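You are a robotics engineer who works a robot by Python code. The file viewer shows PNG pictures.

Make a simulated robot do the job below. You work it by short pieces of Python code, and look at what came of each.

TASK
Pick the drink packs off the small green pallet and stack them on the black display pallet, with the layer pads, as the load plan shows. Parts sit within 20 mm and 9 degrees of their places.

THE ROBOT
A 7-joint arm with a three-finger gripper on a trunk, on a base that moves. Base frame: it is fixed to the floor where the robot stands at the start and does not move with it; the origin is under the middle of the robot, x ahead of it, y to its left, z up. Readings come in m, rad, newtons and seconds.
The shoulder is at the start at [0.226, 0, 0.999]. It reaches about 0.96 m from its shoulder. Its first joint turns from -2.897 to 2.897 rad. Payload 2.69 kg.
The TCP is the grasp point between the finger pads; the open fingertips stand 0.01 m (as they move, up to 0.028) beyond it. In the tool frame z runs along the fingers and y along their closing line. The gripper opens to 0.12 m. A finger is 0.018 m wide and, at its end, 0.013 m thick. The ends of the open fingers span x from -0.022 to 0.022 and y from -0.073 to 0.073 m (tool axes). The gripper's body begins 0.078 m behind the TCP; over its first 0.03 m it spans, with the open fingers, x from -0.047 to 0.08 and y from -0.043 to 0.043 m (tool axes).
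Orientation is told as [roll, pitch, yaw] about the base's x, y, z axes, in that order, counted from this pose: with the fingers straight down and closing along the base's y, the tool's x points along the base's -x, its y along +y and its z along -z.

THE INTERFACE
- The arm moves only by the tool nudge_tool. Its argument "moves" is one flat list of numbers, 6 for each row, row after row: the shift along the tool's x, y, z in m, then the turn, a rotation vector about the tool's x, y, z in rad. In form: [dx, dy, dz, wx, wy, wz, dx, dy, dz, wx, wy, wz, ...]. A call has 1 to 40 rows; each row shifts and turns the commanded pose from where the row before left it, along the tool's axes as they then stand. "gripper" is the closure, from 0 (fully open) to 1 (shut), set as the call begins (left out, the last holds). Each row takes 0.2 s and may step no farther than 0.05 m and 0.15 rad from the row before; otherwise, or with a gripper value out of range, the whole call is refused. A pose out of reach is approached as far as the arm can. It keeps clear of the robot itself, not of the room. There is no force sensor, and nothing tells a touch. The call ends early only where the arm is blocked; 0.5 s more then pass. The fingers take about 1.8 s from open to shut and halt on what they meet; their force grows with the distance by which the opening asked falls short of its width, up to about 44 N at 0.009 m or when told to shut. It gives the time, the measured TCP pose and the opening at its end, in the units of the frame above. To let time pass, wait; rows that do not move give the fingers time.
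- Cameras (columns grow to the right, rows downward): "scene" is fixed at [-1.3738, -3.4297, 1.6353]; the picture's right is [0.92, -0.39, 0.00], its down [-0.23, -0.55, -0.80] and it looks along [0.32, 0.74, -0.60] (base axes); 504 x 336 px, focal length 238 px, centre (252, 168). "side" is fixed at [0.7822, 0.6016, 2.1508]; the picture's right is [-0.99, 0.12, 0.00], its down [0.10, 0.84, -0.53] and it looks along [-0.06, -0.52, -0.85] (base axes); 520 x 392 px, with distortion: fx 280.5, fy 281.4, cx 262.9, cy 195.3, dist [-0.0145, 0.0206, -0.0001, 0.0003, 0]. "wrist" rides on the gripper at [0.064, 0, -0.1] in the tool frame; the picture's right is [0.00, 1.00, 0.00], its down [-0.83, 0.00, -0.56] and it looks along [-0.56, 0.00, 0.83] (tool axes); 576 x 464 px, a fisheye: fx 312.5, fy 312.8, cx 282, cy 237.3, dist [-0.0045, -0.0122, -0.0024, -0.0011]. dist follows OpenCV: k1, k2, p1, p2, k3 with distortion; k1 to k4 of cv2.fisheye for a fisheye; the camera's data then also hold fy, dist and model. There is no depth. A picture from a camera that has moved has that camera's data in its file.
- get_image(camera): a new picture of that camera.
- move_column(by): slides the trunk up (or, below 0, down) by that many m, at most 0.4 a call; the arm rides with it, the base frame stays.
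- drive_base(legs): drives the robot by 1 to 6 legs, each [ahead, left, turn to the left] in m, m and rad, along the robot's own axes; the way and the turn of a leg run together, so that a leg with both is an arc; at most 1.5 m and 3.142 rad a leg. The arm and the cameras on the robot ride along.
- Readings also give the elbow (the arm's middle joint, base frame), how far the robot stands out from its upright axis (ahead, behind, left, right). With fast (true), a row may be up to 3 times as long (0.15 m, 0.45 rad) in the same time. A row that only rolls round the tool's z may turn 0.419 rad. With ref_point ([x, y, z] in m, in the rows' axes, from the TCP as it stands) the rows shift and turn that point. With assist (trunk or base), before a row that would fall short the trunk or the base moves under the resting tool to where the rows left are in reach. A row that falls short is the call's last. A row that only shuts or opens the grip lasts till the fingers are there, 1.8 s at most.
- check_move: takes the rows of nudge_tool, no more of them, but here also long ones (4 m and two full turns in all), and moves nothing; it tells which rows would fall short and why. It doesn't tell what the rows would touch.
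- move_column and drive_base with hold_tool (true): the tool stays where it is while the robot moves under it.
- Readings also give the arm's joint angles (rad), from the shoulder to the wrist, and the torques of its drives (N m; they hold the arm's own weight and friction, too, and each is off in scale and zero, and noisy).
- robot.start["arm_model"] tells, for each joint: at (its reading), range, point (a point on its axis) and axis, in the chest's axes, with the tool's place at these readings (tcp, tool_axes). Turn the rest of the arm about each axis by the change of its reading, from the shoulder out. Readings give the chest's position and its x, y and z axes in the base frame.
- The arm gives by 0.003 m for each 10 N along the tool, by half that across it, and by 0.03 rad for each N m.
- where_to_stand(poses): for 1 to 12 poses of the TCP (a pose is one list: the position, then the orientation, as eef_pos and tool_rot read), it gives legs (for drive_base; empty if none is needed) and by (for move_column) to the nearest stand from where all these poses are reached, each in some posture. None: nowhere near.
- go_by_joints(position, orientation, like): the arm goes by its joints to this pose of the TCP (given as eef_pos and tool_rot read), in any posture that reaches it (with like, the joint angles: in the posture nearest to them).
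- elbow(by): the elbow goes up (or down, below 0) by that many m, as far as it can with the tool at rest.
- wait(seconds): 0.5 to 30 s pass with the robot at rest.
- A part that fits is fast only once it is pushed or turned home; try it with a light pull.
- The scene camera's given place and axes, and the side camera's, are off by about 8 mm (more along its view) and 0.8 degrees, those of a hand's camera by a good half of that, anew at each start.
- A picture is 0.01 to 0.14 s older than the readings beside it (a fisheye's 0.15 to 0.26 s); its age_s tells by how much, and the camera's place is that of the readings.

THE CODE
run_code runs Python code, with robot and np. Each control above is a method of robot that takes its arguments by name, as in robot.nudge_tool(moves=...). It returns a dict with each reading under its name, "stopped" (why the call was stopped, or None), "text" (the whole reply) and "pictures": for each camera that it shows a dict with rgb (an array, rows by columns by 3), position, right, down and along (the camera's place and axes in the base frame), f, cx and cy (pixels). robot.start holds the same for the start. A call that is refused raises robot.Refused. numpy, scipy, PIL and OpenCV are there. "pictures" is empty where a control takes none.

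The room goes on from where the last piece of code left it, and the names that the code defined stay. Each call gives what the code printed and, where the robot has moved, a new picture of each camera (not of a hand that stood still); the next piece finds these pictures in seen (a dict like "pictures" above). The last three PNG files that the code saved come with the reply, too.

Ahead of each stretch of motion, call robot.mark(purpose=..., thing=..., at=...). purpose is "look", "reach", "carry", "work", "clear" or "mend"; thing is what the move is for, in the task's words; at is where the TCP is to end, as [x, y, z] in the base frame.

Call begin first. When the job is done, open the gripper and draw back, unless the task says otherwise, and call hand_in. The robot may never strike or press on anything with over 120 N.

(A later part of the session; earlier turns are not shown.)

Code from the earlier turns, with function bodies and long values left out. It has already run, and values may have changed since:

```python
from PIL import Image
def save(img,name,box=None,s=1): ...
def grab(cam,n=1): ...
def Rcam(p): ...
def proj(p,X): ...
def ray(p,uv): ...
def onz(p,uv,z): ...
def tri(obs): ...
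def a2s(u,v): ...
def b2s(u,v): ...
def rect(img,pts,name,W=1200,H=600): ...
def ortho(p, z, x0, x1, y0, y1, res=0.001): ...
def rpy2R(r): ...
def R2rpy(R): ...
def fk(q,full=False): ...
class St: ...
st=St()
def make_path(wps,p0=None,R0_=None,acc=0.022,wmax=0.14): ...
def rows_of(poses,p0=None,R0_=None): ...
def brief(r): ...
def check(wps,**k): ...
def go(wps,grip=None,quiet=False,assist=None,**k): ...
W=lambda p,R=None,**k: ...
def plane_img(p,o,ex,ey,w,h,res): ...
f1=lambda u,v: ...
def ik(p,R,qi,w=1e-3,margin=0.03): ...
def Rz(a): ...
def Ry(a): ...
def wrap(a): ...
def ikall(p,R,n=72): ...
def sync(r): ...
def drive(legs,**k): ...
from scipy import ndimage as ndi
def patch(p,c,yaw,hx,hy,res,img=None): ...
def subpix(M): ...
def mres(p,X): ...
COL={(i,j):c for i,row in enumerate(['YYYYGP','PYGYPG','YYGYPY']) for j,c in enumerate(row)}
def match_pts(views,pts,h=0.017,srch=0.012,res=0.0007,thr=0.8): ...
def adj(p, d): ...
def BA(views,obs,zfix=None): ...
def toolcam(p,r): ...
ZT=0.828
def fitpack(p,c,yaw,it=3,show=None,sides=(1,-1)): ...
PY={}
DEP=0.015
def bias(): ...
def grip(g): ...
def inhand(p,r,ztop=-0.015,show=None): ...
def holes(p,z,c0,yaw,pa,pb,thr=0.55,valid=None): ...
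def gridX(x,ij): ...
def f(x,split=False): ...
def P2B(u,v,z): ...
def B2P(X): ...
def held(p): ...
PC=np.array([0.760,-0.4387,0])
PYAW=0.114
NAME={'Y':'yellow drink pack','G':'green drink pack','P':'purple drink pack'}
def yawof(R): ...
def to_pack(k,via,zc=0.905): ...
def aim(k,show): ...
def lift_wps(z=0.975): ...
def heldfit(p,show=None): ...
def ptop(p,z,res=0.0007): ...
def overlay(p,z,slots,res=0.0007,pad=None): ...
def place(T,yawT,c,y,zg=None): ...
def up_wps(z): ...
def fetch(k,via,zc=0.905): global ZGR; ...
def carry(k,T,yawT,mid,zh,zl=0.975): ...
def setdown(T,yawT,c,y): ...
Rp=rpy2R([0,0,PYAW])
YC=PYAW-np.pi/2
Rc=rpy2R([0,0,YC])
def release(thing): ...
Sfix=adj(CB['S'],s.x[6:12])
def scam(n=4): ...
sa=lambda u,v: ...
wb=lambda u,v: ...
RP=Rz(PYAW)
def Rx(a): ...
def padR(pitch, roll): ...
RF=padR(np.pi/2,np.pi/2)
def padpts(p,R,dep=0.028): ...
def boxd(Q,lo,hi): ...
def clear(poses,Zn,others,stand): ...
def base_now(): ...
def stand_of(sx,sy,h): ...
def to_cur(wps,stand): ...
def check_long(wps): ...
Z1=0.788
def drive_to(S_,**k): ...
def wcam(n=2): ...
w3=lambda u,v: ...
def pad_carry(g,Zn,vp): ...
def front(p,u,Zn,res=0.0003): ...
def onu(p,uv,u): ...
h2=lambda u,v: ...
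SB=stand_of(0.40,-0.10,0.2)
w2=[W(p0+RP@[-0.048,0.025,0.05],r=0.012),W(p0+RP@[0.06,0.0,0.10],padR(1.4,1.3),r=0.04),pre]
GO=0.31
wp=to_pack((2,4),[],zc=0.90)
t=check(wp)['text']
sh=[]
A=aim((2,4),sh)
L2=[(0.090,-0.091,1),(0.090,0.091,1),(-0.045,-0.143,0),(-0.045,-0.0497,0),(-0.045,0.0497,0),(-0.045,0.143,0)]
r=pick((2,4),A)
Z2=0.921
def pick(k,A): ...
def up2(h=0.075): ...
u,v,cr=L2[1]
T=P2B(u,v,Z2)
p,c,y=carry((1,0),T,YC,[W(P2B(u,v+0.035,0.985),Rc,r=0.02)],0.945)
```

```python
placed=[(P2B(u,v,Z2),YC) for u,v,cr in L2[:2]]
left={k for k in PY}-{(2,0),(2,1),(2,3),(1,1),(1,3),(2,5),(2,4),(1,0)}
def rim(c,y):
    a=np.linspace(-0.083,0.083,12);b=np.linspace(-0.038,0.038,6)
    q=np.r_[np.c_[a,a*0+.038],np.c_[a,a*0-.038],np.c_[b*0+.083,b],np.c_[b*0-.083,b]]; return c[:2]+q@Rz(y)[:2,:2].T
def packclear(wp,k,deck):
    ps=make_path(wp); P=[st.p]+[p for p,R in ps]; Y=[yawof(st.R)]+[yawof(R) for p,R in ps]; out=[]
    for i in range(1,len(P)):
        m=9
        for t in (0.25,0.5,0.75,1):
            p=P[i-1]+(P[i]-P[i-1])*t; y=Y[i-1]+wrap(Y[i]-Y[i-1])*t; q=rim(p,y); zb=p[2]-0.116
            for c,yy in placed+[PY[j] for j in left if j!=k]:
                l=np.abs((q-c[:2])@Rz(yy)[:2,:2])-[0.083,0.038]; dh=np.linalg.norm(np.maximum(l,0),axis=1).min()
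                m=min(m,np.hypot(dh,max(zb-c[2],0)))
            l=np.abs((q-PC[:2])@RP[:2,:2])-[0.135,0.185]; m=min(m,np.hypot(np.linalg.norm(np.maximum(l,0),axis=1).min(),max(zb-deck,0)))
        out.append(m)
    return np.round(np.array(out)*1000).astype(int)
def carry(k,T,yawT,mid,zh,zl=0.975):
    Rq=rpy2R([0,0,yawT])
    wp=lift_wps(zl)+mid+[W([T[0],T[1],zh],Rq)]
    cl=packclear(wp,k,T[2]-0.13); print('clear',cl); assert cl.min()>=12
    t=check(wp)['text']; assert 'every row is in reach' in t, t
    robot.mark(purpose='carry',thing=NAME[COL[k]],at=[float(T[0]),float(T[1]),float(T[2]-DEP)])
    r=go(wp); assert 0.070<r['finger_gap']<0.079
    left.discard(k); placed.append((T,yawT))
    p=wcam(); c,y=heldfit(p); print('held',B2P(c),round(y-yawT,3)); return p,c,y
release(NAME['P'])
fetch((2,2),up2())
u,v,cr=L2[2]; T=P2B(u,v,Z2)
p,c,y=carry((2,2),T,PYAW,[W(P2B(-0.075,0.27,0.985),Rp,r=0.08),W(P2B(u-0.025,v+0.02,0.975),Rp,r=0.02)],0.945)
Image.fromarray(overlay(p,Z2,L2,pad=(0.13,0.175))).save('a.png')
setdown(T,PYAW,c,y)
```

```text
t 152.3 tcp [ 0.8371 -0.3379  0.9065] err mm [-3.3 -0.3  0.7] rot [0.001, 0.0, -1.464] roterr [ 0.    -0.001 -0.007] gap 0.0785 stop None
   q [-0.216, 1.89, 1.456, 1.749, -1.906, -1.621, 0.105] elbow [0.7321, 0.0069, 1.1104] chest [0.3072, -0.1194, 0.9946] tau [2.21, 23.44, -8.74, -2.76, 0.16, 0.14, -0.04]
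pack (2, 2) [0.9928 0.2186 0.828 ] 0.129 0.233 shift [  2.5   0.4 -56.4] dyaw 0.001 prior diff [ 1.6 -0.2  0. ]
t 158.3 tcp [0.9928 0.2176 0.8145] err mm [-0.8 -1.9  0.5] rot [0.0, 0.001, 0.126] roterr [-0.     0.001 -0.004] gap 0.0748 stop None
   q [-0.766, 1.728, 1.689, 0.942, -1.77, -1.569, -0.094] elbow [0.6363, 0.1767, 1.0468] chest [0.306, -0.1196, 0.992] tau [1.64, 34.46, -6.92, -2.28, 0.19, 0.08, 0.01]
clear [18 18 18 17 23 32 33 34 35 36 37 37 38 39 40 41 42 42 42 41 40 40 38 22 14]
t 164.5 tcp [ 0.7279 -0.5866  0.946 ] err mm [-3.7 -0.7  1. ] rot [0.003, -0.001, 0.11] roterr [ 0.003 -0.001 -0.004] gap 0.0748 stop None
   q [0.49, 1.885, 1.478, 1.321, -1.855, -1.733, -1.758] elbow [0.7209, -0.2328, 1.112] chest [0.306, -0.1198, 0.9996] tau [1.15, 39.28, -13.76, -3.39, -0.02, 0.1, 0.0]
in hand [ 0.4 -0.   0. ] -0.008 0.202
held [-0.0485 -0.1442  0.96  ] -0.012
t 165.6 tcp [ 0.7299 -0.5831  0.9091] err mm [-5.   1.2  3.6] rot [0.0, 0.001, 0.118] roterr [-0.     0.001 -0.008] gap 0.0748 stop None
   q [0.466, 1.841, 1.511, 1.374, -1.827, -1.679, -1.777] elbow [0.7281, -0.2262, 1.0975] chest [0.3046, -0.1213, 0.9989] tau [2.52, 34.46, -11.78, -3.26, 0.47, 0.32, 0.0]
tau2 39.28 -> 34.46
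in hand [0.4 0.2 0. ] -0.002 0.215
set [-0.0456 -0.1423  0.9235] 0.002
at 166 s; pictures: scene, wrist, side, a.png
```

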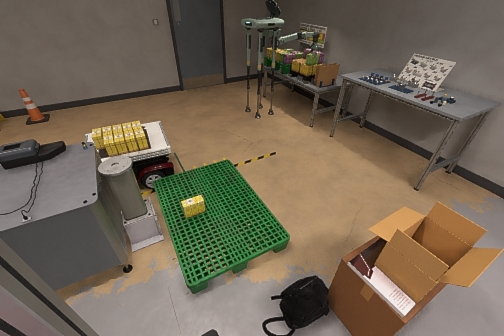

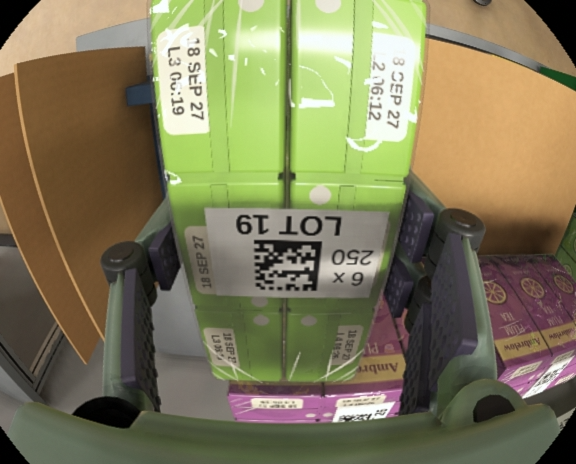

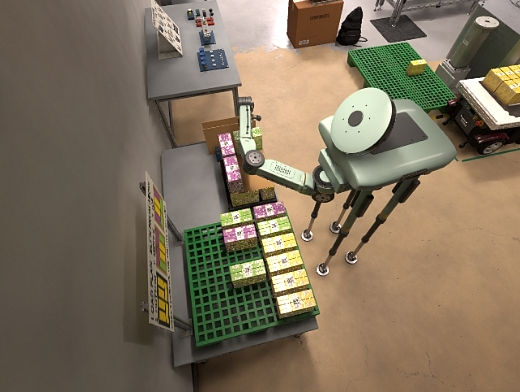

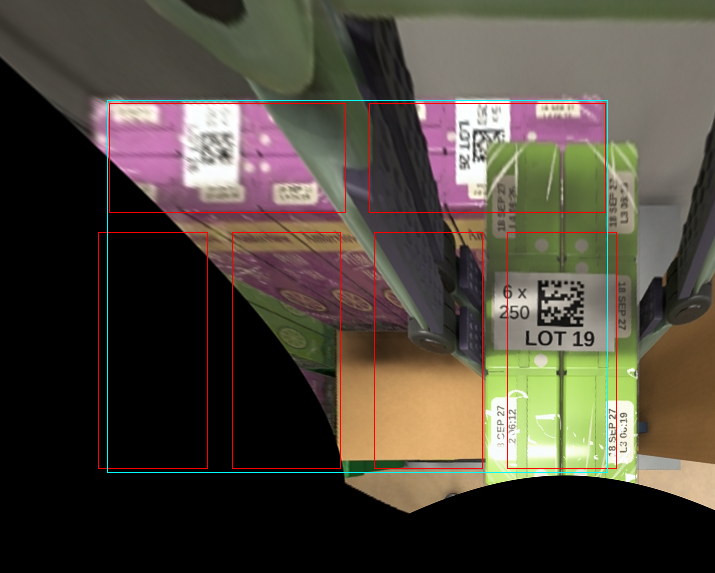

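```python
st.p=st.p+np.array([-0.002,-0.001,0.001])
release(NAME['G'])
fetch((0,0),up2()+[W([0.755,-0.02,0.95],r=0.15)])
u,v,cr=L2[3]; T=P2B(u,v,Z2)
p,c,y=carry((0,0),T,PYAW,[W([0.745,0.02,0.985],Rp,r=0.12),W(P2B(-0.06,0.25,0.985),Rp,r=0.08),W(P2B(u-0.02,v+0.025,0.975),Rp,r=0.02)],0.955)
Image.fromarray(overlay(p,Z2+0.001,L2,pad=(0.13,0.175))).save('a.png')
cc,yy,ss=fitpack(p,P2B(*L2[2][:2],Z2+0.001),PYAW); print('neighbour',B2P(cc),yy-PYAW,ss,'gap',B2P(c)[1]-B2P(cc)[1]-0.076)
setdown(T,PYAW,c,y)
```

```text
t 166.9 tcp [ 0.7318 -0.5847  0.9058] err mm [-1.1  0.6 -0.7] rot [0.0, 0.001, 0.118] roterr [-0.     0.001 -0.008] gap 0.0784 stop None
   q [0.466, 1.834, 1.515, 1.374, -1.82, -1.676, -1.777] elbow [0.7295, -0.2245, 1.0943] chest [0.3042, -0.1209, 0.9988] tau [1.8, 28.46, -8.62, -2.17, 0.1, 0.18, -0.03]
pack (0, 0) [0.607  0.3668 0.828 ] 0.087 0.287 shift [  0.1   0.2 -55.3] dyaw -0.001 prior diff [0.8 0.4 0. ]
t 174.5 tcp [0.6098 0.3687 0.8147] err mm [3.5 2.1 0.7] rot [-0.003, 0.0, 0.087] roterr [-0.003 -0.    -0.009] gap 0.0747 stop None
   q [-1.836, 1.618, 1.494, 1.754, -1.635, -1.637, 0.19] elbow [0.276, 0.237, 1.0226] chest [0.3054, -0.1207, 1.0036] tau [2.31, 25.21, -9.48, -1.33, -0.07, 0.0, 0.01]
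clear [19 19 19 18 23 32 34 35 36 38 39 40 40 41 41 41 29 27 30 31 32 33 22 14]
t 180.5 tcp [ 0.7193 -0.4921  0.9541] err mm [-1.6  1.1 -0.9] rot [0.0, 0.002, 0.107] roterr [-0.     0.002 -0.007] gap 0.0747 stop None
   q [0.197, 1.939, 1.414, 1.667, -1.957, -1.681, -1.822] elbow [0.7378, -0.1335, 1.1373] chest [0.3067, -0.1209, 1.002] tau [2.43, 31.81, -15.05, -4.48, -0.21, -0.05, -0.06]
in hand [0.8 0.4 0. ] 0.0 0.192
held [-0.047  -0.0488  0.9683] -0.006
neighbour [-0.0453 -0.1392  0.922 ] 0.03800000000000016 0.189 gap 0.01447099217341788
t 181.6 tcp [ 0.7211 -0.4924  0.9087] err mm [-2.   1.5  3. ] rot [0.001, 0.0, 0.115] roterr [ 0.001  0.    -0.005] gap 0.0747 stop None
   q [0.19, 1.878, 1.473, 1.721, -1.89, -1.616, -1.848] elbow [0.7452, -0.1335, 1.1151] chest [0.3062, -0.1206, 1.0031] tau [2.11, 27.83, -13.33, -3.46, 0.16, 1.02, -0.06]
tau2 31.81 -> 27.83
in hand [1.2 0.6 0. ] 0.008 0.231
set [-0.0437 -0.0497  0.9233] 0.008
at 182 s; pictures: scene, wrist, side, a.png
```

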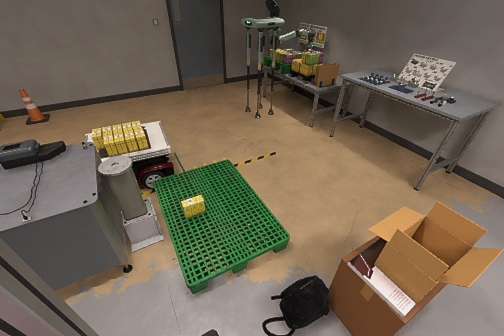

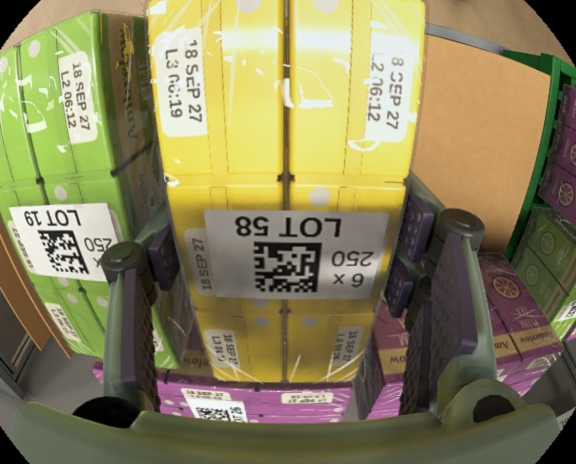

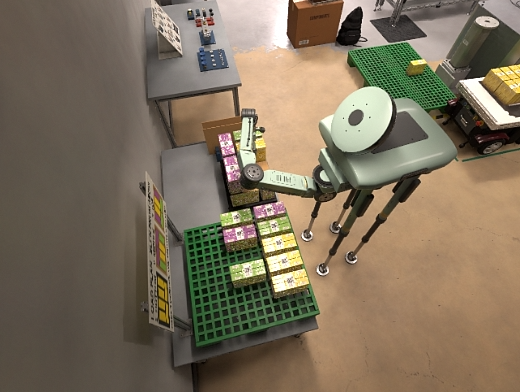

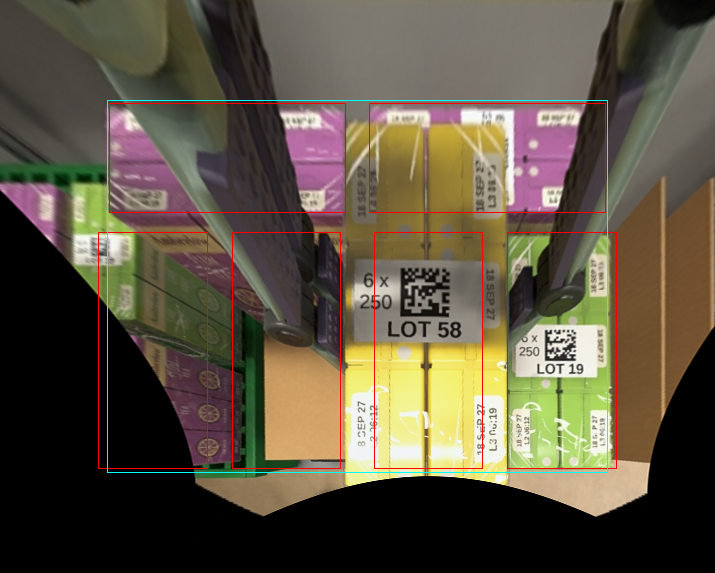

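```python
release(NAME['Y'])
p=wcam(); 
for sl in L2[2:4]:
    cc,yy,ss=fitpack(p,P2B(sl[0],sl[1],Z2+0.001),PYAW); print(B2P(cc),round(yy-PYAW,3),ss)
fetch((0,1),up2()+[W([0.745,-0.02,0.95],r=0.15)])
u,v,cr=L2[4]; T=P2B(u,v+0.0005,Z2)
p,c,y=carry((0,1),T,PYAW,[W([0.745,0.0,0.985],Rp,r=0.12),W(P2B(-0.06,0.25,0.985),Rp,r=0.06),W(P2B(u-0.02,v+0.025,0.975),Rp,r=0.02)],0.955)
Image.fromarray(overlay(p,Z2+0.001,L2,pad=(0.13,0.175))).save('a.png')
p=setdown(T,PYAW,c,y)
for sl in L2[3:5]:
    cc,yy,ss=fitpack(p,P2B(sl[0],sl[1],Z2+0.001),PYAW); print(B2P(cc),round(yy-PYAW,3),ss)
```

```text
t 182.3 tcp [ 0.7209 -0.4916  0.9083] err mm [-2.2  2.3  2.6] rot [-0.001, 0.0, 0.115] roterr [-0.001 -0.    -0.005] gap 0.0781 stop None
   q [0.187, 1.876, 1.471, 1.724, -1.885, -1.614, -1.848] elbow [0.7449, -0.1315, 1.1149] chest [0.3058, -0.1202, 1.0032] tau [2.95, 23.9, -9.81, -3.23, 0.45, 1.17, -0.05]
[-0.0446 -0.1416  0.922 ] 0.006 0.167
[-0.0438 -0.0478  0.922 ] 0.012 0.243
pack (0, 1) [0.6195 0.2706 0.828 ] 0.119 0.296 shift [  0.6  -0.1 -54.6] dyaw 0.004 prior diff [ 2.  -0.2  0. ]
t 189.6 tcp [0.6204 0.2729 0.8161] err mm [2.3 2.1 2.1] rot [-0.001, 0.002, 0.113] roterr [-0.001  0.002 -0.01 ] gap 0.0748 stop None
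   q [-1.873, 1.646, 1.496, 2.049, -1.676, -1.602, -0.093] elbow [0.2637, 0.2338, 1.0374] chest [0.306, -0.1198, 1.0063] tau [4.08, 21.27, -9.1, -1.26, -0.38, 0.75, -0.04]
clear [18 18 18 18 22 33 34 36 38 39 40 41 41 41 33 29 31 33 22 14]
t 194.7 tcp [ 0.7082 -0.3923  0.9558] err mm [-1.4  1.6  0.8] rot [0.001, 0.004, 0.109] roterr [ 0.001  0.004 -0.005] gap 0.0748 stop None
   q [-0.098, 1.944, 1.295, 1.944, -2.023, -1.674, -1.831] elbow [0.7323, -0.0349, 1.1376] chest [0.3062, -0.1207, 0.9991] tau [1.97, 25.22, -13.82, -4.98, -0.06, -0.03, -0.03]
in hand [0.8 1.1 0. ] 0.006 0.18
held [-0.0455  0.0514  0.9701] 0.001
t 196.0 tcp [ 0.7095 -0.3947  0.9092] err mm [-0.8  0.3  2.1] rot [0.0, 0.002, 0.109] roterr [-0.     0.002 -0.004] gap 0.0748 stop None
   q [-0.098, 1.894, 1.374, 2.002, -1.946, -1.606, -1.85] elbow [0.7365, -0.0335, 1.119] chest [0.3056, -0.1201, 0.9987] tau [1.66, 23.93, -12.86, -4.61, 0.32, -0.07, 0.02]
tau2 25.22 -> 23.93
in hand [0.8 0.8 0. ] 0.0 0.237
set [-0.0446  0.0498  0.9226] -0.005
[-0.0434 -0.0487  0.922 ] 0.01 0.138
[-0.0442  0.0497  0.922 ] 0.0 0.235
at 196 s; pictures: scene, wrist, side, a.png
```

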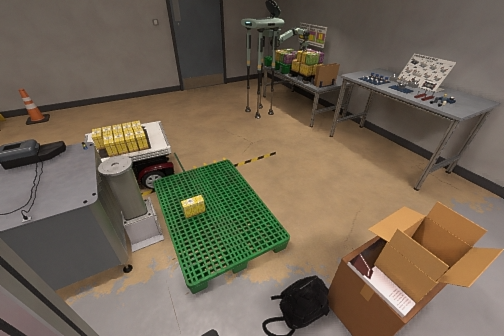

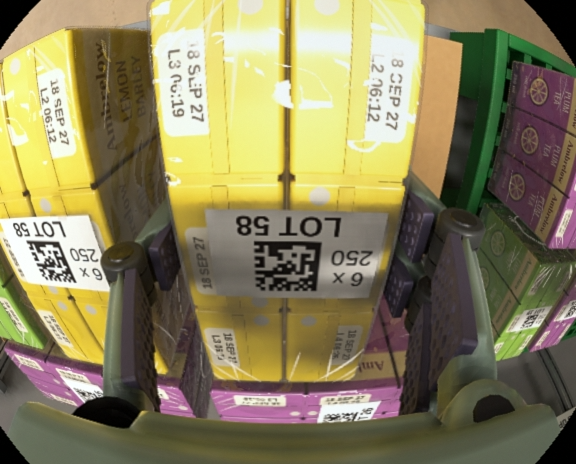

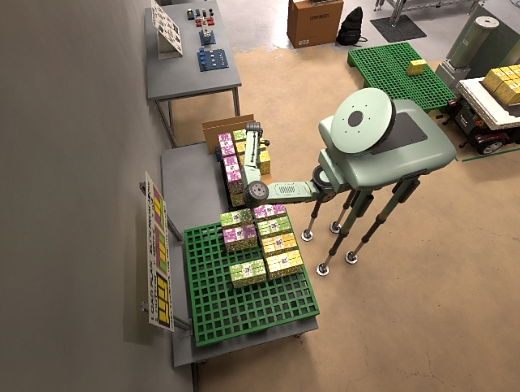

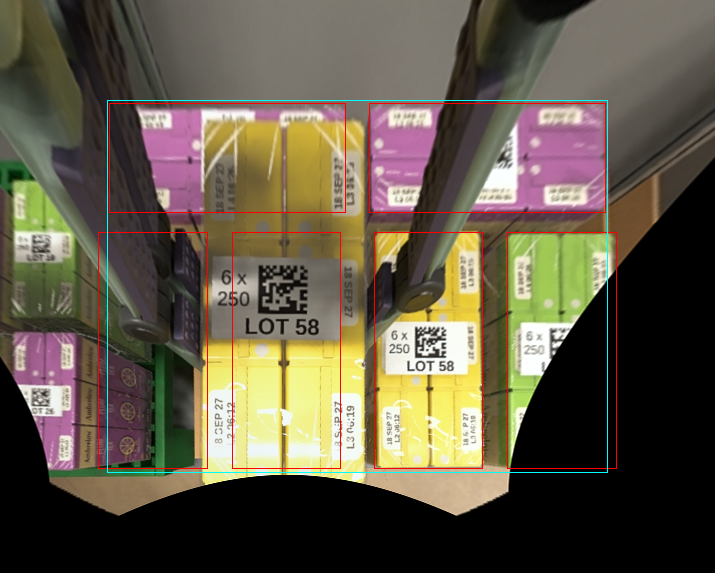

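```python
release(NAME['Y'])
fetch((1,2),up2())
u,v,cr=L2[5]; T=P2B(u,v+0.001,Z2)
p,c,y=carry((1,2),T,PYAW,[W(P2B(u-0.015,v+0.035,0.98),Rp,r=0.025)],0.955)
Image.fromarray(overlay(p,Z2+0.001,L2,pad=(0.13,0.175))).save('a.png')
p=setdown(T,PYAW,c,y)
for sl in L2[4:6]:
    cc,yy,ss=fitpack(p,P2B(sl[0],sl[1],Z2+0.001),PYAW); print(B2P(cc),round(yy-PYAW,3),ss)
```

```text
t 196.8 tcp [ 0.7089 -0.3933  0.9086] err mm [-1.4  1.7  1.5] rot [0.0, 0.002, 0.109] roterr [-0.     0.002 -0.004] gap 0.0784 stop None
   q [-0.098, 1.89, 1.375, 2.004, -1.944, -1.606, -1.852] elbow [0.7399, -0.0345, 1.1181] chest [0.3051, -0.1199, 0.9988] tau [1.93, 20.87, -8.52, -2.95, -0.04, 0.0, -0.03]
pack (1, 2) [0.8124 0.1976 0.828 ] 0.107 0.214 shift [  0.4   1.  -57.1] dyaw -0.002 prior diff [2.4 0.5 0. ]
t 203.4 tcp [0.8123 0.1986 0.8157] err mm [2.  0.4 1.7] rot [0.0, 0.002, 0.109] roterr [-0.     0.002 -0.   ] gap 0.0748 stop None
   q [-1.321, 1.665, 1.515, 1.775, -1.676, -1.607, -0.365] elbow [0.4559, 0.255, 1.0335] chest [0.3054, -0.1205, 0.9992] tau [2.13, 25.05, -9.4, -1.56, 0.07, 0.03, -0.02]
clear [16 16 16 15 25 32 32 33 33 34 34 35 21 14 19 14]
t 207.2 tcp [ 0.6986 -0.3002  0.9559] err mm [-0.3  0.6  0.9] rot [0.0, 0.002, 0.109] roterr [-0.     0.002 -0.005] gap 0.0748 stop None
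   q [-0.396, 1.946, 1.192, 2.147, -2.093, -1.66, -1.756] elbow [0.6947, 0.0557, 1.1437] chest [0.3071, -0.1209, 0.9984] tau [1.41, 19.67, -12.45, -5.64, 0.03, 0.08, 0.01]
in hand [-0.4  1.5  0. ] 0.002 0.191
held [-0.0462  0.1451  0.9707] -0.003
t 208.4 tcp [ 0.7003 -0.3013  0.9096] err mm [0.1 0.5 2.9] rot [0.0, 0.002, 0.109] roterr [-0.     0.002 -0.008] gap 0.0748 stop None
   q [-0.391, 1.89, 1.288, 2.21, -1.995, -1.597, -1.777] elbow [0.7069, 0.0594, 1.1185] chest [0.3071, -0.1209, 0.9985] tau [1.43, 19.56, -11.51, -4.22, -0.44, 0.09, 0.02]
tau2 19.67 -> 19.56
in hand [-0.4  1.1  0. ] -0.004 0.217
set [-0.0447  0.1444  0.9236] -0.011
[-0.0446  0.0515  0.922 ] -0.004 0.153
[-0.0438  0.1445  0.922 ] -0.01 0.214
at 208 s; pictures: scene, wrist, side, a.png
```

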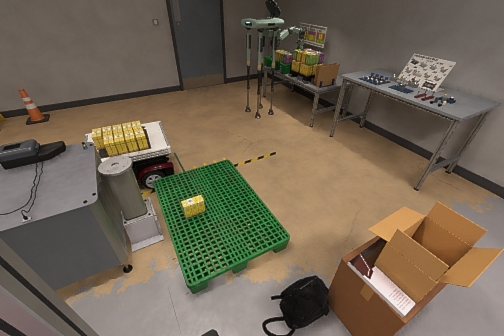

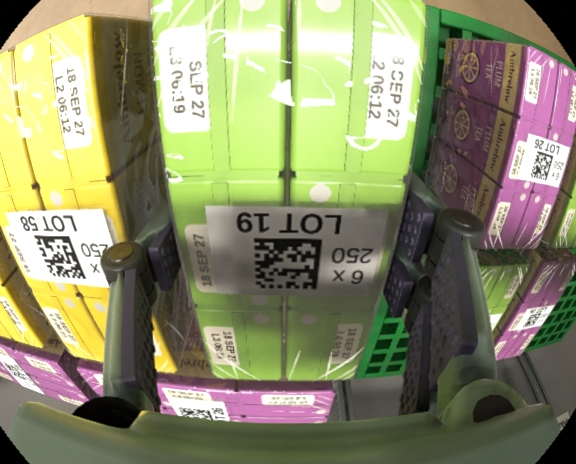

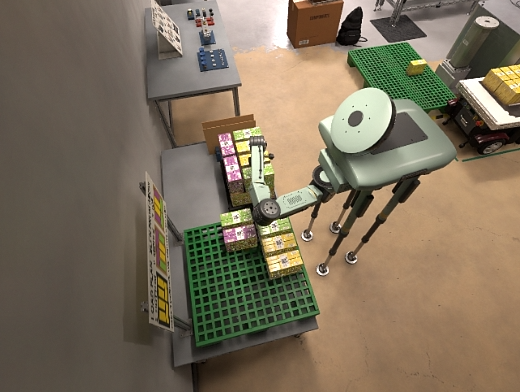

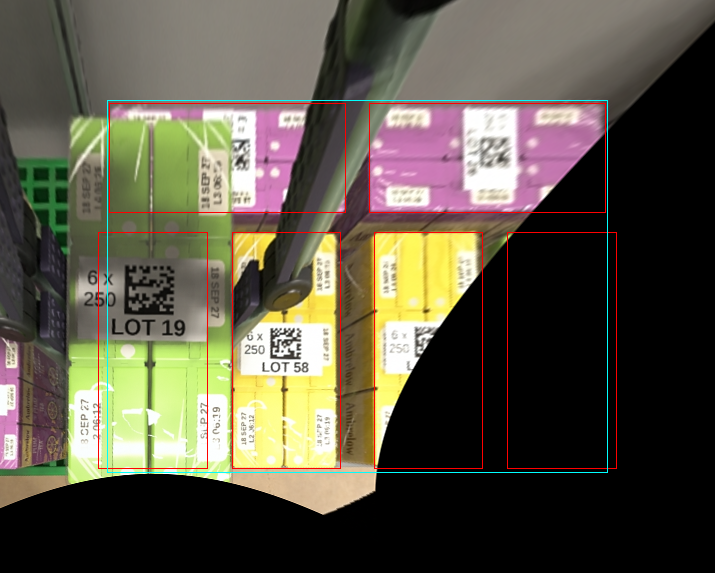

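```python
release(NAME['G'])
Z2=0.922; Z3=1.056
L3=[(0.047,v,0) for v in (-0.141,-0.047,0.047,0.141)]+[(-0.0935,v,1) for v in (-0.096,0.096)]
K3=[(1,4),(0,2),(0,3),(0,5),(1,5),(0,4)]
def pad_carry(g,Zn,vp):
    zc=max(1.07,Zn+0.16)
    return [W(g+[0,0,0.118],r=0.02,v=0.035),W(P2B(0.05,vp-0.01,0.5*(1.02+zc)),padR(0.65,0.0),r=0.06),W(P2B(0.05,vp-0.02,zc),padR(1.35,0.8),r=0.08),
            W(P2B(-0.01,-0.2,Zn+0.135),padR(np.pi/2,1.5),r=0.08),W(P2B(-0.13,0,Zn+0.07),RF,r=0.03),W(P2B(-0.13,0,Zn+0.035),RF)]
g=P2B(0.0405,-0.337,0.827); Rg=padR(0,0)
wc=pad_carry(g,Z2,-0.337)
SC=stand_of(0.35,-0.25,0.2)
def leave(p0,pre): return [W(p0+RP@[-0.048,0.025,0.05],r=0.012),W(p0+RP@[0.06,0.02,0.10],padR(1.4,1.3),r=0.04),pre]
for sx,sy,h in [(0.19,-0.72,0.2),(0.19,-0.72,0.35),(0.19,-0.75,0.35),(0.19,-0.75,0.5),(0.20,-0.78,0.5)]:
    S_=stand_of(sx,sy,h); p0=P2B(-0.13,0,Z2+0.002)
    c,y=PY[(1,4)]; D=Rz(S_[2]-SC[2]); pre=W(np.r_[S_[:2],0]+D@(np.r_[c[:2],1.02]-np.r_[SC[:2],0]),D@rpy2R([0,0,y]))
    wp=[W(st.p+[0,0,0.08])]+to_cur([W(g+[0,0,0.15],Rg),W(g,Rg,r=0.001)]+wc+[W(p0,RF,r=0.001),W(p0+RP@[-0.05,0,0],RF,r=0.001)]+leave(p0,pre),S_)
    print(sx,sy,h,pre['p'],check_long(wp))
for k,v in clear(make_path(wc,g,Rg),Z2,[-0.398],stand_of(0.19,-0.75,0.35)).items(): print(k,v)
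```

```text
t 209.0 tcp [ 0.6988 -0.3005  0.9096] err mm [-1.4  1.3  2.9] rot [-0.003, 0.002, 0.117] roterr [-0.003  0.002 -0.   ] gap 0.0784 stop None
   q [-0.393, 1.888, 1.288, 2.213, -1.993, -1.593, -1.785] elbow [0.7028, 0.0624, 1.12] chest [0.3066, -0.1207, 0.9987] tau [2.35, 17.78, -8.04, -3.27, 0.13, 0.9, -0.03]
0.19 -0.72 0.2 [ 0.6722 -0.463   1.02  ] (29, "would fall short: row 23 (row 23: the arm would meet the robot's body; short by 0.011 m and 0.262 rad; another posture of the arm reaches the last pose; with assist the robot looks for a place from which the rows are in reach)")
0.19 -0.72 0.35 [ 0.6283 -0.3938  1.02  ] (29, "would fall short: row 22 (row 22: the arm would meet the robot's body; short by 0.012 m and 0.07 rad; another posture of the arm reaches the last pose; with assist the robot looks for a place from which the rows are in reach)")
0.19 -0.75 0.35 [ 0.6283 -0.4238  1.02  ] (29, "would fall short: row 22 (row 22: the arm would meet the robot's body; short by 0.009 m and 0.052 rad; another posture of the arm reaches the last pose; with assist the robot looks for a place from which the rows are in reach)")
0.19 -0.75 0.5 [ 0.5747 -0.362   1.02  ] (29, "would fall short: row 22 (row 22: the arm would meet the robot's body; short by 0.01 m and 0.14 rad; another posture of the arm reaches the last pose; with assist the robot looks for a place from which the rows are in reach)")
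0.2 -0.78 0.5 [ 0.5847 -0.392   1.02  ] (29, "would fall short: row 22 (row 22: the arm would meet the robot's body; short by 0.009 m and 0.122 rad; another posture of the arm reaches the last pose; with assist the robot looks for a place from which the rows are in reach)")
stack [0.154 0.154 0.154 0.155 0.157 0.159 0.157 0.147 0.132 0.115 0.099 0.085 0.07  0.053 0.033 0.019 0.038 0.059 0.079 0.098 0.109 0.106 0.096 0.085 0.075 0.049
 0.035]
posts [0.    0.    0.001 0.033 0.037 0.044 0.056 0.07  0.086 0.103 0.123 0.146 0.174 0.207 0.243 0.278 0.312 0.347 0.381 0.401 0.402 0.391 0.379 0.365 0.353 0.33
 0.316]
supply [0.617 0.617 0.617 0.618 0.62  0.622 0.62  0.61  0.595 0.578 0.561 0.544 0.528 0.51  0.492 0.472 0.451 0.425 0.398 0.372 0.344 0.312 0.276 0.241 0.208 0.177
 0.165]
plan [0.573 0.573 0.573 0.569 0.56  0.552 0.548 0.549 0.556 0.56  0.551 0.524 0.496 0.47  0.443 0.416 0.388 0.357 0.327 0.3   0.281 0.274 0.276 0.285 0.3   0.31
 0.31 ]
pads [0.056 0.056 0.056 0.055 0.053 0.051 0.05  0.052 0.059 0.07  0.084 0.1   0.121 0.145 0.172 0.199 0.225 0.245 0.255 0.251 0.238 0.232 0.235 0.246 0.262 0.26
 0.253]
robot [0.349 0.349 0.349 0.35  0.354 0.361 0.372 0.385 0.4   0.417 0.434 0.453 0.472 0.49  0.506 0.52  0.518 0.509 0.496 0.478 0.456 0.439 0.424 0.411 0.397 0.391
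 0.39 ]
at 209 s; pictures: scene, wrist, side
```

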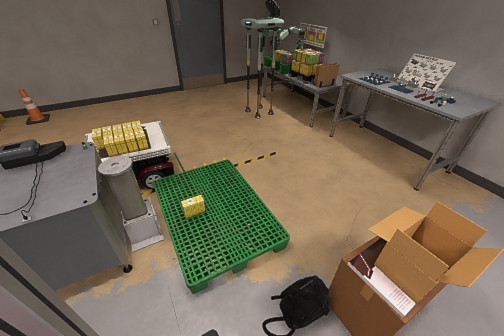

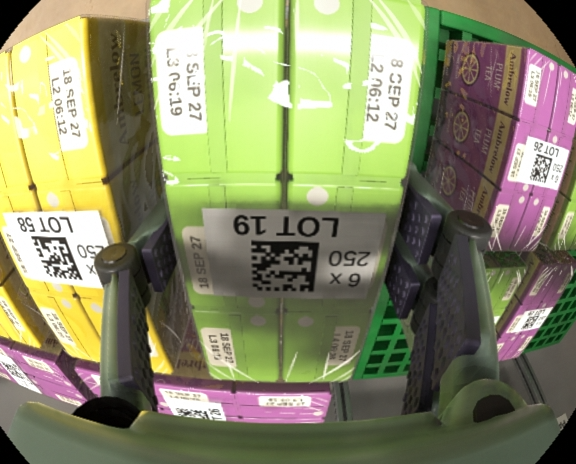

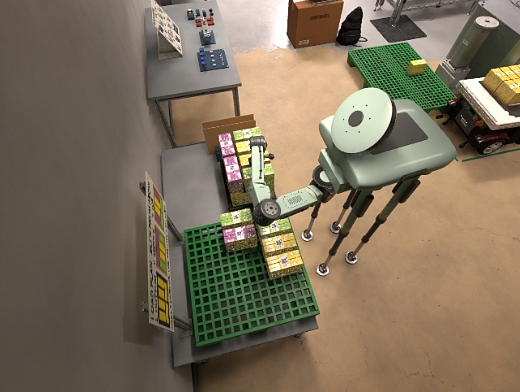

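```python
def check_path(wps):
    poses=make_path(wps); n=int(np.ceil(len(poses)/39)); sel=poses[n-1::n]
    if sel[-1] is not poses[-1]: sel=sel+[poses[-1]]
    t=robot.check_move(moves=[float(x) for x in rows_of(sel).ravel()])['text']
    return t,sel
import re
def sim(wps,S_,dz,head):
    w=to_cur(wps,S_)
    for o in w: o['p']=o['p']-[0,0,dz]
    t,sel=check_path(head+w)
    if 'every' in t: return 'ok'
    m=re.search(r'\(row (\d+): ([^;]*);([^;]*)',t); p=sel[int(m.group(1))-1][0]; b=base_now()
    Xw=np.r_[S_[:2],dz]+Rz(S_[2]-b[2])@(p-np.r_[b[:2],0]); return t[18:t.index('(')],m.group(2),m.group(3),B2P(Xw)
for sx,sy,h in [(0.19,-0.72,0.35),(0.17,-0.72,0.35),(0.19,-0.78,0.35),(0.19,-0.85,0.5),(0.19,-0.85,0.7),(0.19,-0.78,0.7)]:
    S_=stand_of(sx,sy,h); p0=P2B(-0.13,0,Z2+0.002)
    pre=W(P2B(0.02,-0.05,1.03),rpy2R([0,0,PYAW]))
    print(sx,sy,h,sim([W(g+[0,0,0.15],Rg),W(g,Rg,r=0.001)]+wc+[W(p0,RF,r=0.001),W(p0+RP@[-0.05,0,0],RF,r=0.001)]+leave(p0,pre),S_,0.036,[W(st.p+[0,0,0.05])]))
```

```text
0.19 -0.72 0.35 ('row 22 ', "the arm would meet the robot's body", ' short by 0.022 m and 0.14 rad', array([-0.0681,  0.0131,  1.0211]))
0.17 -0.72 0.35 ('row 22 ', "the arm would meet the robot's body", ' short by 0.02 m and 0.105 rad', array([-0.0693,  0.0135,  1.0209]))
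0.19 -0.78 0.35 ('row 22 ', "the arm would meet the robot's body", ' short by 0.02 m and 0.105 rad', array([-0.0695,  0.0136,  1.0208]))
0.19 -0.85 0.5 ('row 29 ', 'the arm is stretched', ' short by 0.004 m and 0.07 rad', array([ 0.02, -0.05,  1.03]))
0.19 -0.85 0.7 ('row 28 ', 'the arm is stretched', ' short by 0.005 m and 0.07 rad', array([ 0.02, -0.05,  1.03]))
0.19 -0.78 0.7 ok
at 209 s; pictures: scene, wrist, side
```

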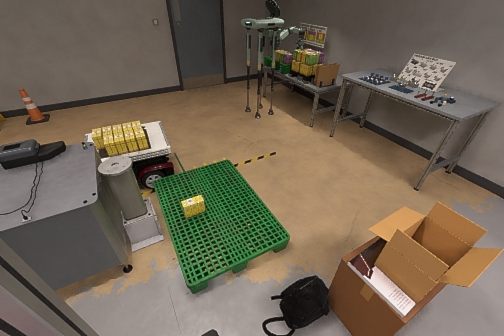

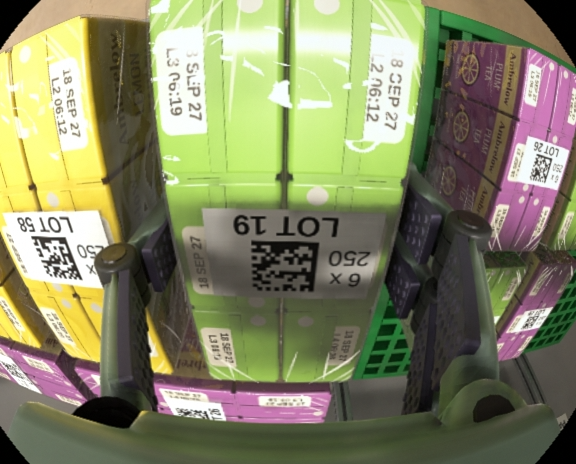

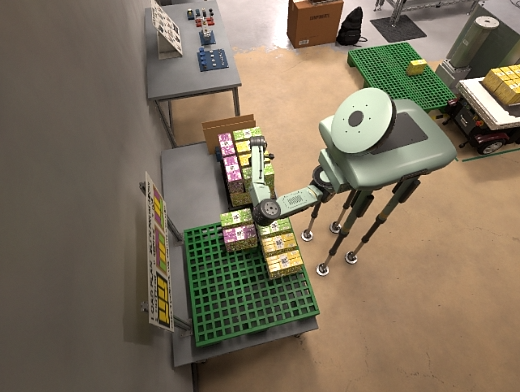

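```python
print('floor pallet corners',onz(Sfix,[(386,118),(458,92)],0.12),'next table',onz(Sfix,[(241,86)],0.85))
def prepose(k,S_,SC,z,back=0.0):
    c,y=PY[k]; D=Rz(S_[2]-SC[2]); return W(np.r_[S_[:2],0]+D@(np.r_[c[:2],z]-np.r_[SC[:2],0]),D@rpy2R([0,0,y]))
for dz in (0,0.036):
  for sx,sy,h in [(0.19,-0.78,0.55),(0.19,-0.78,0.7),(0.19,-0.74,0.7)]:
    S_=stand_of(sx,sy,h); p0=P2B(-0.13,0,Z2+0.002)
    pre=prepose((1,5),S_,SC,1.03)
    print(dz,sx,sy,h,B2P(pre['p']),sim([W(g+[0,0,0.15],Rg),W(g,Rg,r=0.001)]+wc+[W(p0,RF,r=0.001),W(p0+RP@[-0.05,0,0],RF,r=0.001)]+leave(p0,pre),S_,dz,[W(st.p+[0,0,0.05])]))
  for k,(u,v,cr) in zip(K3,L3):
    c,y=PY[k]; Rk=rpy2R([0,0,y]); Rs=Rc if cr else Rp; T=P2B(u,v,Z3-DEP)
    w2=[W([0.75,-0.15,0.95]),W([c[0],c[1],0.90],Rk),W([c[0],c[1],0.813],r=0.001),W([c[0],c[1],0.975]),W([0.74,-0.12,1.10]),W(T+[-0.02,0.02,0.065],Rs),W(T,r=0.001),W(T+[0,0,0.07])]
    print(k,sim(w2,SC,dz,[W(st.p+[0,0,0.05])]))
```

```text
floor pallet corners [[-0.7269 -1.3878  0.12  ]
 [-1.643  -1.6736  0.12  ]] next table [[ 0.729  -1.1072  0.85  ]]
0 0.19 -0.78 0.55 [-0.1635 -0.0014  1.03  ] ok
0 0.19 -0.78 0.7 [-0.2092  0.0615  1.03  ] ok
0 0.19 -0.74 0.7 [-0.2047  0.1013  1.03  ] ('row 22 ', "the arm would meet the robot's body", ' short by 0.005 m and 0.122 rad', array([-0.0933,  0.0333,  1.0243]))
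(1, 4) ok
(0, 2) ok
(0, 3) ok
(0, 5) ok
(1, 5) ok
(0, 4) ok
0.036 0.19 -0.78 0.55 [-0.1635 -0.0014  1.03  ] ('row 22 ', "the arm would meet the robot's body", ' short by 0.005 m and 0.122 rad', array([-0.0893,  0.0175,  1.0215]))
0.036 0.19 -0.78 0.7 [-0.2092  0.0615  1.03  ] ('row 22 ', "the arm would meet the robot's body", ' short by 0.003 m and 0.087 rad', array([-0.0945,  0.0268,  1.0241]))
0.036 0.19 -0.74 0.7 [-0.2047  0.1013  1.03  ] ('row 22 ', "the arm would meet the robot's body", ' short by 0.004 m and 0.087 rad', array([-0.0933,  0.0333,  1.0243]))
(1, 4) ok
(0, 2) ok
(0, 3) ok
(0, 5) ok
(1, 5) ok
(0, 4) ok
at 209 s; pictures: scene, wrist, side
```

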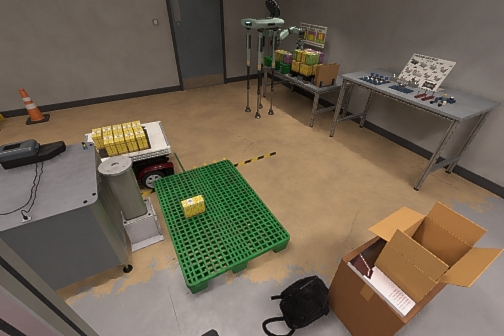

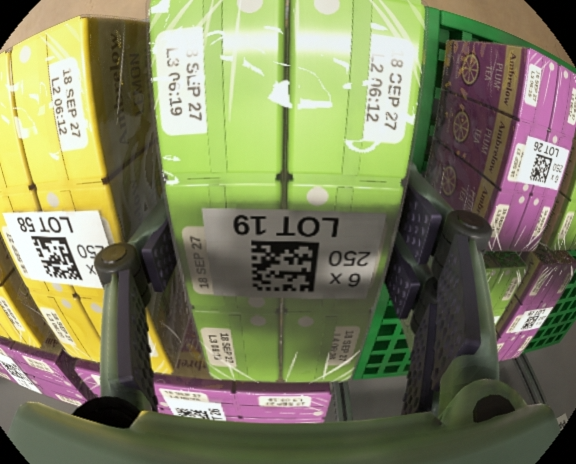

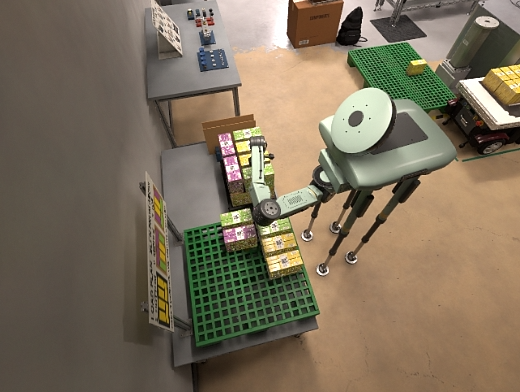

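```python
SP2=stand_of(0.19,-0.78,0.55)
robot.mark(purpose='clear',thing=NAME['G'],at=list(map(float,st.p+[0,0,0.085])))
go([W(st.p+[0,0,0.045],v=0.025,r=0.005),W(st.p+[0,0,0.085])])
robot.mark(purpose='reach',thing='layer pad',at=list(map(float,g)))
r=drive_to(SP2); sync(r)
SL2=scam(); Image.fromarray(overlay(SL2,Z2,L2)).save('c.png')
wp=[W(P2B(0.04,-0.337,0.925),Rg,r=0.035),W(P2B(0.04,-0.337,0.875),Rg)]
t=check(wp)['text']; assert 'every' in t,t
r=go(wp,grip=0.72)
WP1=wcam(3)
im,_=patch(WP1,P2B(0.04,-0.33,0.826),PYAW,0.2,0.12,0.0004); Image.fromarray(im).save('b.png')
h,hy=held(WP1); print(B2P(h),hy-PYAW)
def padedge(p,v0):
    im,_=patch(p,P2B(0.04,v0,0.826),PYAW,0.2,0.02,0.0002); g_=im[:,:,0].astype(float)-im[:,:,2]; out=[]
    for a,b in [(160,300),(300,600),(1100,1400)]:
        pr=ndi.uniform_filter1d(g_[a:b].mean(0),18); out.append((round(0.04+(1000-(a+b)/2)*0.0002,3),round(v0+(100-pr.argmax())*0.0002,4)))
    j=int(100-(out[0][1]-v0)/0.0002); pr=ndi.gaussian_filter1d(g_[:300,j-4:j+5].mean(1),3)
    return out,0.04+(1000-np.gradient(pr).argmax())*0.0002
print(padedge(WP1,-0.337))
```

```text
t 210.2 tcp [ 0.6998 -0.3003  0.9927] err mm [-0.4  1.5  1. ] rot [-0.003, 0.002, 0.117] roterr [-0.003  0.002 -0.   ] gap 0.0784 stop None
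   q [-0.391, 1.977, 1.126, 2.082, -2.149, -1.721, -1.745] elbow [0.6925, 0.0516, 1.1533] chest [0.3066, -0.1208, 0.9982] tau [2.65, 17.13, -6.77, -4.04, 0.04, 0.02, -0.02]
t 215.5 tcp [ 0.5414 -0.8653  0.993 ] err mm [0.6 1.  0. ] rot [0.0, 0.001, 0.475] roterr [-0.     0.001 -0.001] gap 0.0784 stop None
   q [-0.391, 1.977, 1.127, 2.082, -2.147, -1.721, -1.745] elbow [0.4082, -0.536, 1.1558] chest [0.1088, -0.835, 0.9995] tau [1.66, 17.0, -7.14, -4.09, -0.02, 0.1, 0.02]
   base [-0.0009, -0.9001, 0.557] [0.8477, 0.5304, 0.0001]
t 218.0 tcp [ 0.8379 -0.7687  0.8737] err mm [-0.2  0.3 -1.3] rot [0.006, 0.004, 0.118] roterr [0.005 0.005 0.004] gap 0.0337 stop None
   q [-0.007, 1.731, 1.508, 1.079, -1.682, -1.705, -0.644] elbow [0.5098, -0.6195, 1.0595] chest [0.1094, -0.8331, 0.9997] tau [1.47, 32.89, -7.95, -1.35, 0.18, 0.2, -0.05]
[ 0.0394 -0.3363  0.8878] 0.0037697967437761992
([(0.194, np.float64(-0.3368)), (0.15, np.float64(-0.3366)), (-0.01, np.float64(-0.336))], np.float64(0.2146))
at 218 s; pictures: scene, wrist, side, c.png, b.png
```

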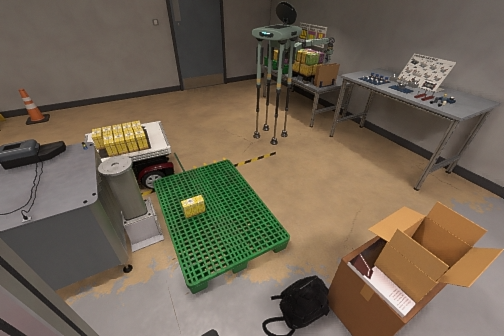

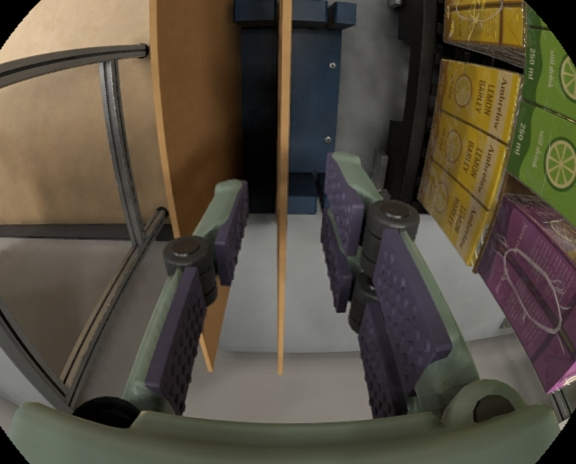

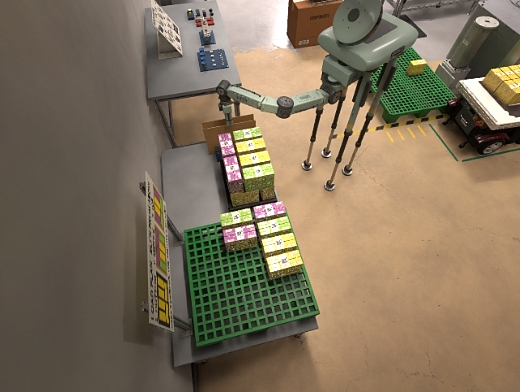

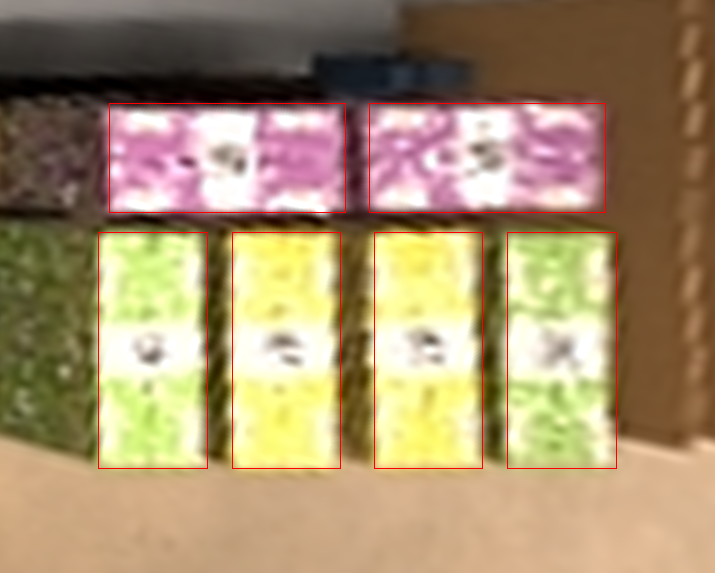

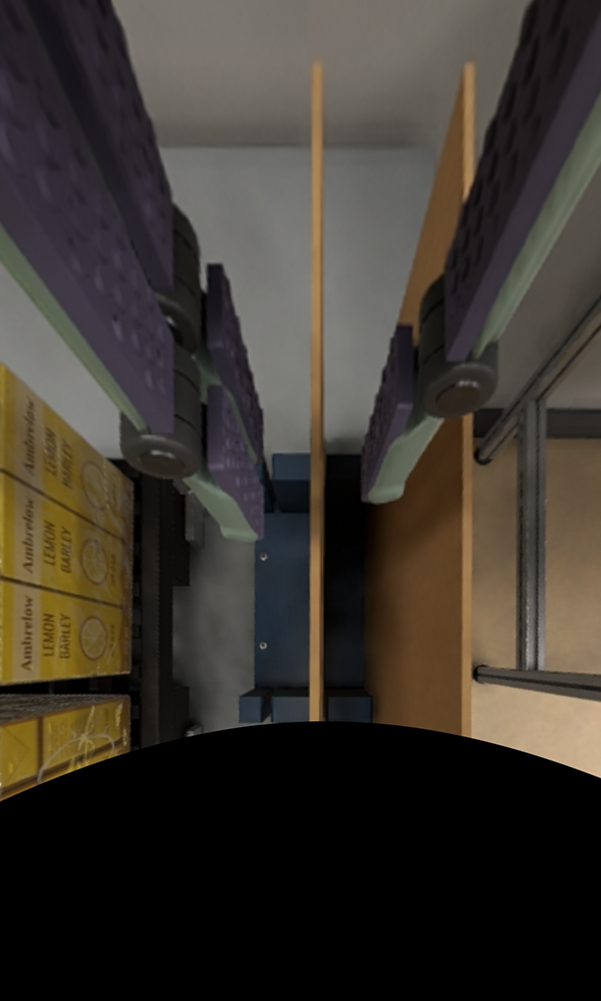

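```python
T=P2B(0.0392,-0.3363,0.826); d=T-h; tgt=np.r_[st.p[:2]+d[:2],0.827]; Rg2=Rz(PYAW-0.003-hy)@st.R; print(d)
r=go([W(np.r_[tgt[:2],0.86],Rg2,r=0.004,v=0.015),W(tgt,Rg2,v=0.02)])
r=grip(1.0); assert 0.002<r['finger_gap']<0.006
def pad_carry(g,Zn,vp):
    zc=max(1.07,Zn+0.17)
    return [W(g+[0,0,0.118],r=0.02,v=0.035),W(P2B(0.05,vp-0.01,0.5*(1.02+zc)),padR(0.65,0.0),r=0.06),W(P2B(0.05,vp-0.025,zc),padR(1.35,0.85),r=0.08),
            W(P2B(0.0,-0.24,Zn+0.14),padR(np.pi/2,1.5),r=0.08),W(P2B(-0.13,0,Zn+0.07),RF,r=0.03),W(P2B(-0.13,0,Zn+0.035),RF)]
wc=pad_carry(st.p,Z2,-0.337); p0=P2B(-0.13,0,Z2+0.002)
print(check_long(wc+[W(p0,RF,r=0.001),W(p0+RP@[-0.05,0,0],RF)]))
for k,v in clear(make_path(wc),Z2,[-0.398],base_now()).items(): print(k,v)
```

```text
[-0.0002 -0.     -0.0618]
t 219.2 tcp [ 0.8356 -0.7692  0.8259] err mm [-2.3 -0.2 -1.1] rot [0.005, 0.002, 0.109] roterr [0.005 0.003 0.002] gap 0.0337 stop None
   q [-0.024, 1.658, 1.527, 1.126, -1.63, -1.653, -0.654] elbow [0.5129, -0.6157, 1.0306] chest [0.1093, -0.8332, 0.9998] tau [1.8, 32.27, -8.27, -1.14, 0.19, 0.24, -0.05]
t 220.5 tcp [ 0.8356 -0.7695  0.8257] err mm [-2.3 -0.5 -1.3] rot [0.001, 0.002, 0.104] roterr [ 0.001  0.002 -0.003] gap 0.0038 stop None
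   q [-0.026, 1.656, 1.525, 1.126, -1.63, -1.651, -0.653] elbow [0.5118, -0.6101, 1.03] chest [0.1094, -0.8331, 0.9997] tau [1.02, 32.37, -8.08, -1.23, 0.17, 0.05, -0.01]
(29, 'every row is in reach')
stack [0.153 0.153 0.153 0.153 0.156 0.158 0.157 0.148 0.133 0.116 0.1   0.086 0.072 0.058 0.041 0.03  0.043 0.064 0.084 0.102 0.114 0.113 0.103 0.094 0.084 0.074
 0.049 0.035]
posts [0.    0.    0.    0.032 0.038 0.046 0.058 0.073 0.089 0.107 0.127 0.149 0.176 0.207 0.242 0.277 0.31  0.342 0.374 0.398 0.404 0.397 0.387 0.375 0.363 0.353
 0.33  0.316]
supply [0.616 0.616 0.616 0.616 0.619 0.621 0.62  0.611 0.596 0.579 0.562 0.545 0.53  0.515 0.5   0.486 0.47  0.453 0.432 0.41  0.382 0.349 0.312 0.275 0.24  0.207
 0.176 0.165]
plan [0.574 0.574 0.574 0.571 0.561 0.554 0.549 0.55  0.556 0.562 0.554 0.528 0.501 0.476 0.453 0.429 0.405 0.38  0.353 0.327 0.303 0.288 0.281 0.281 0.288 0.302
 0.31  0.31 ]
pads [0.055 0.055 0.055 0.054 0.053 0.051 0.05  0.051 0.059 0.07  0.084 0.1   0.119 0.142 0.167 0.193 0.218 0.238 0.25  0.252 0.241 0.229 0.226 0.231 0.243 0.262
 0.26  0.253]
robot [0.321 0.321 0.321 0.322 0.326 0.333 0.343 0.356 0.371 0.387 0.404 0.422 0.441 0.459 0.477 0.491 0.493 0.487 0.476 0.461 0.44  0.42  0.404 0.393 0.387 0.385
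 0.384 0.384]
at 221 s; pictures: scene, wrist, side
```

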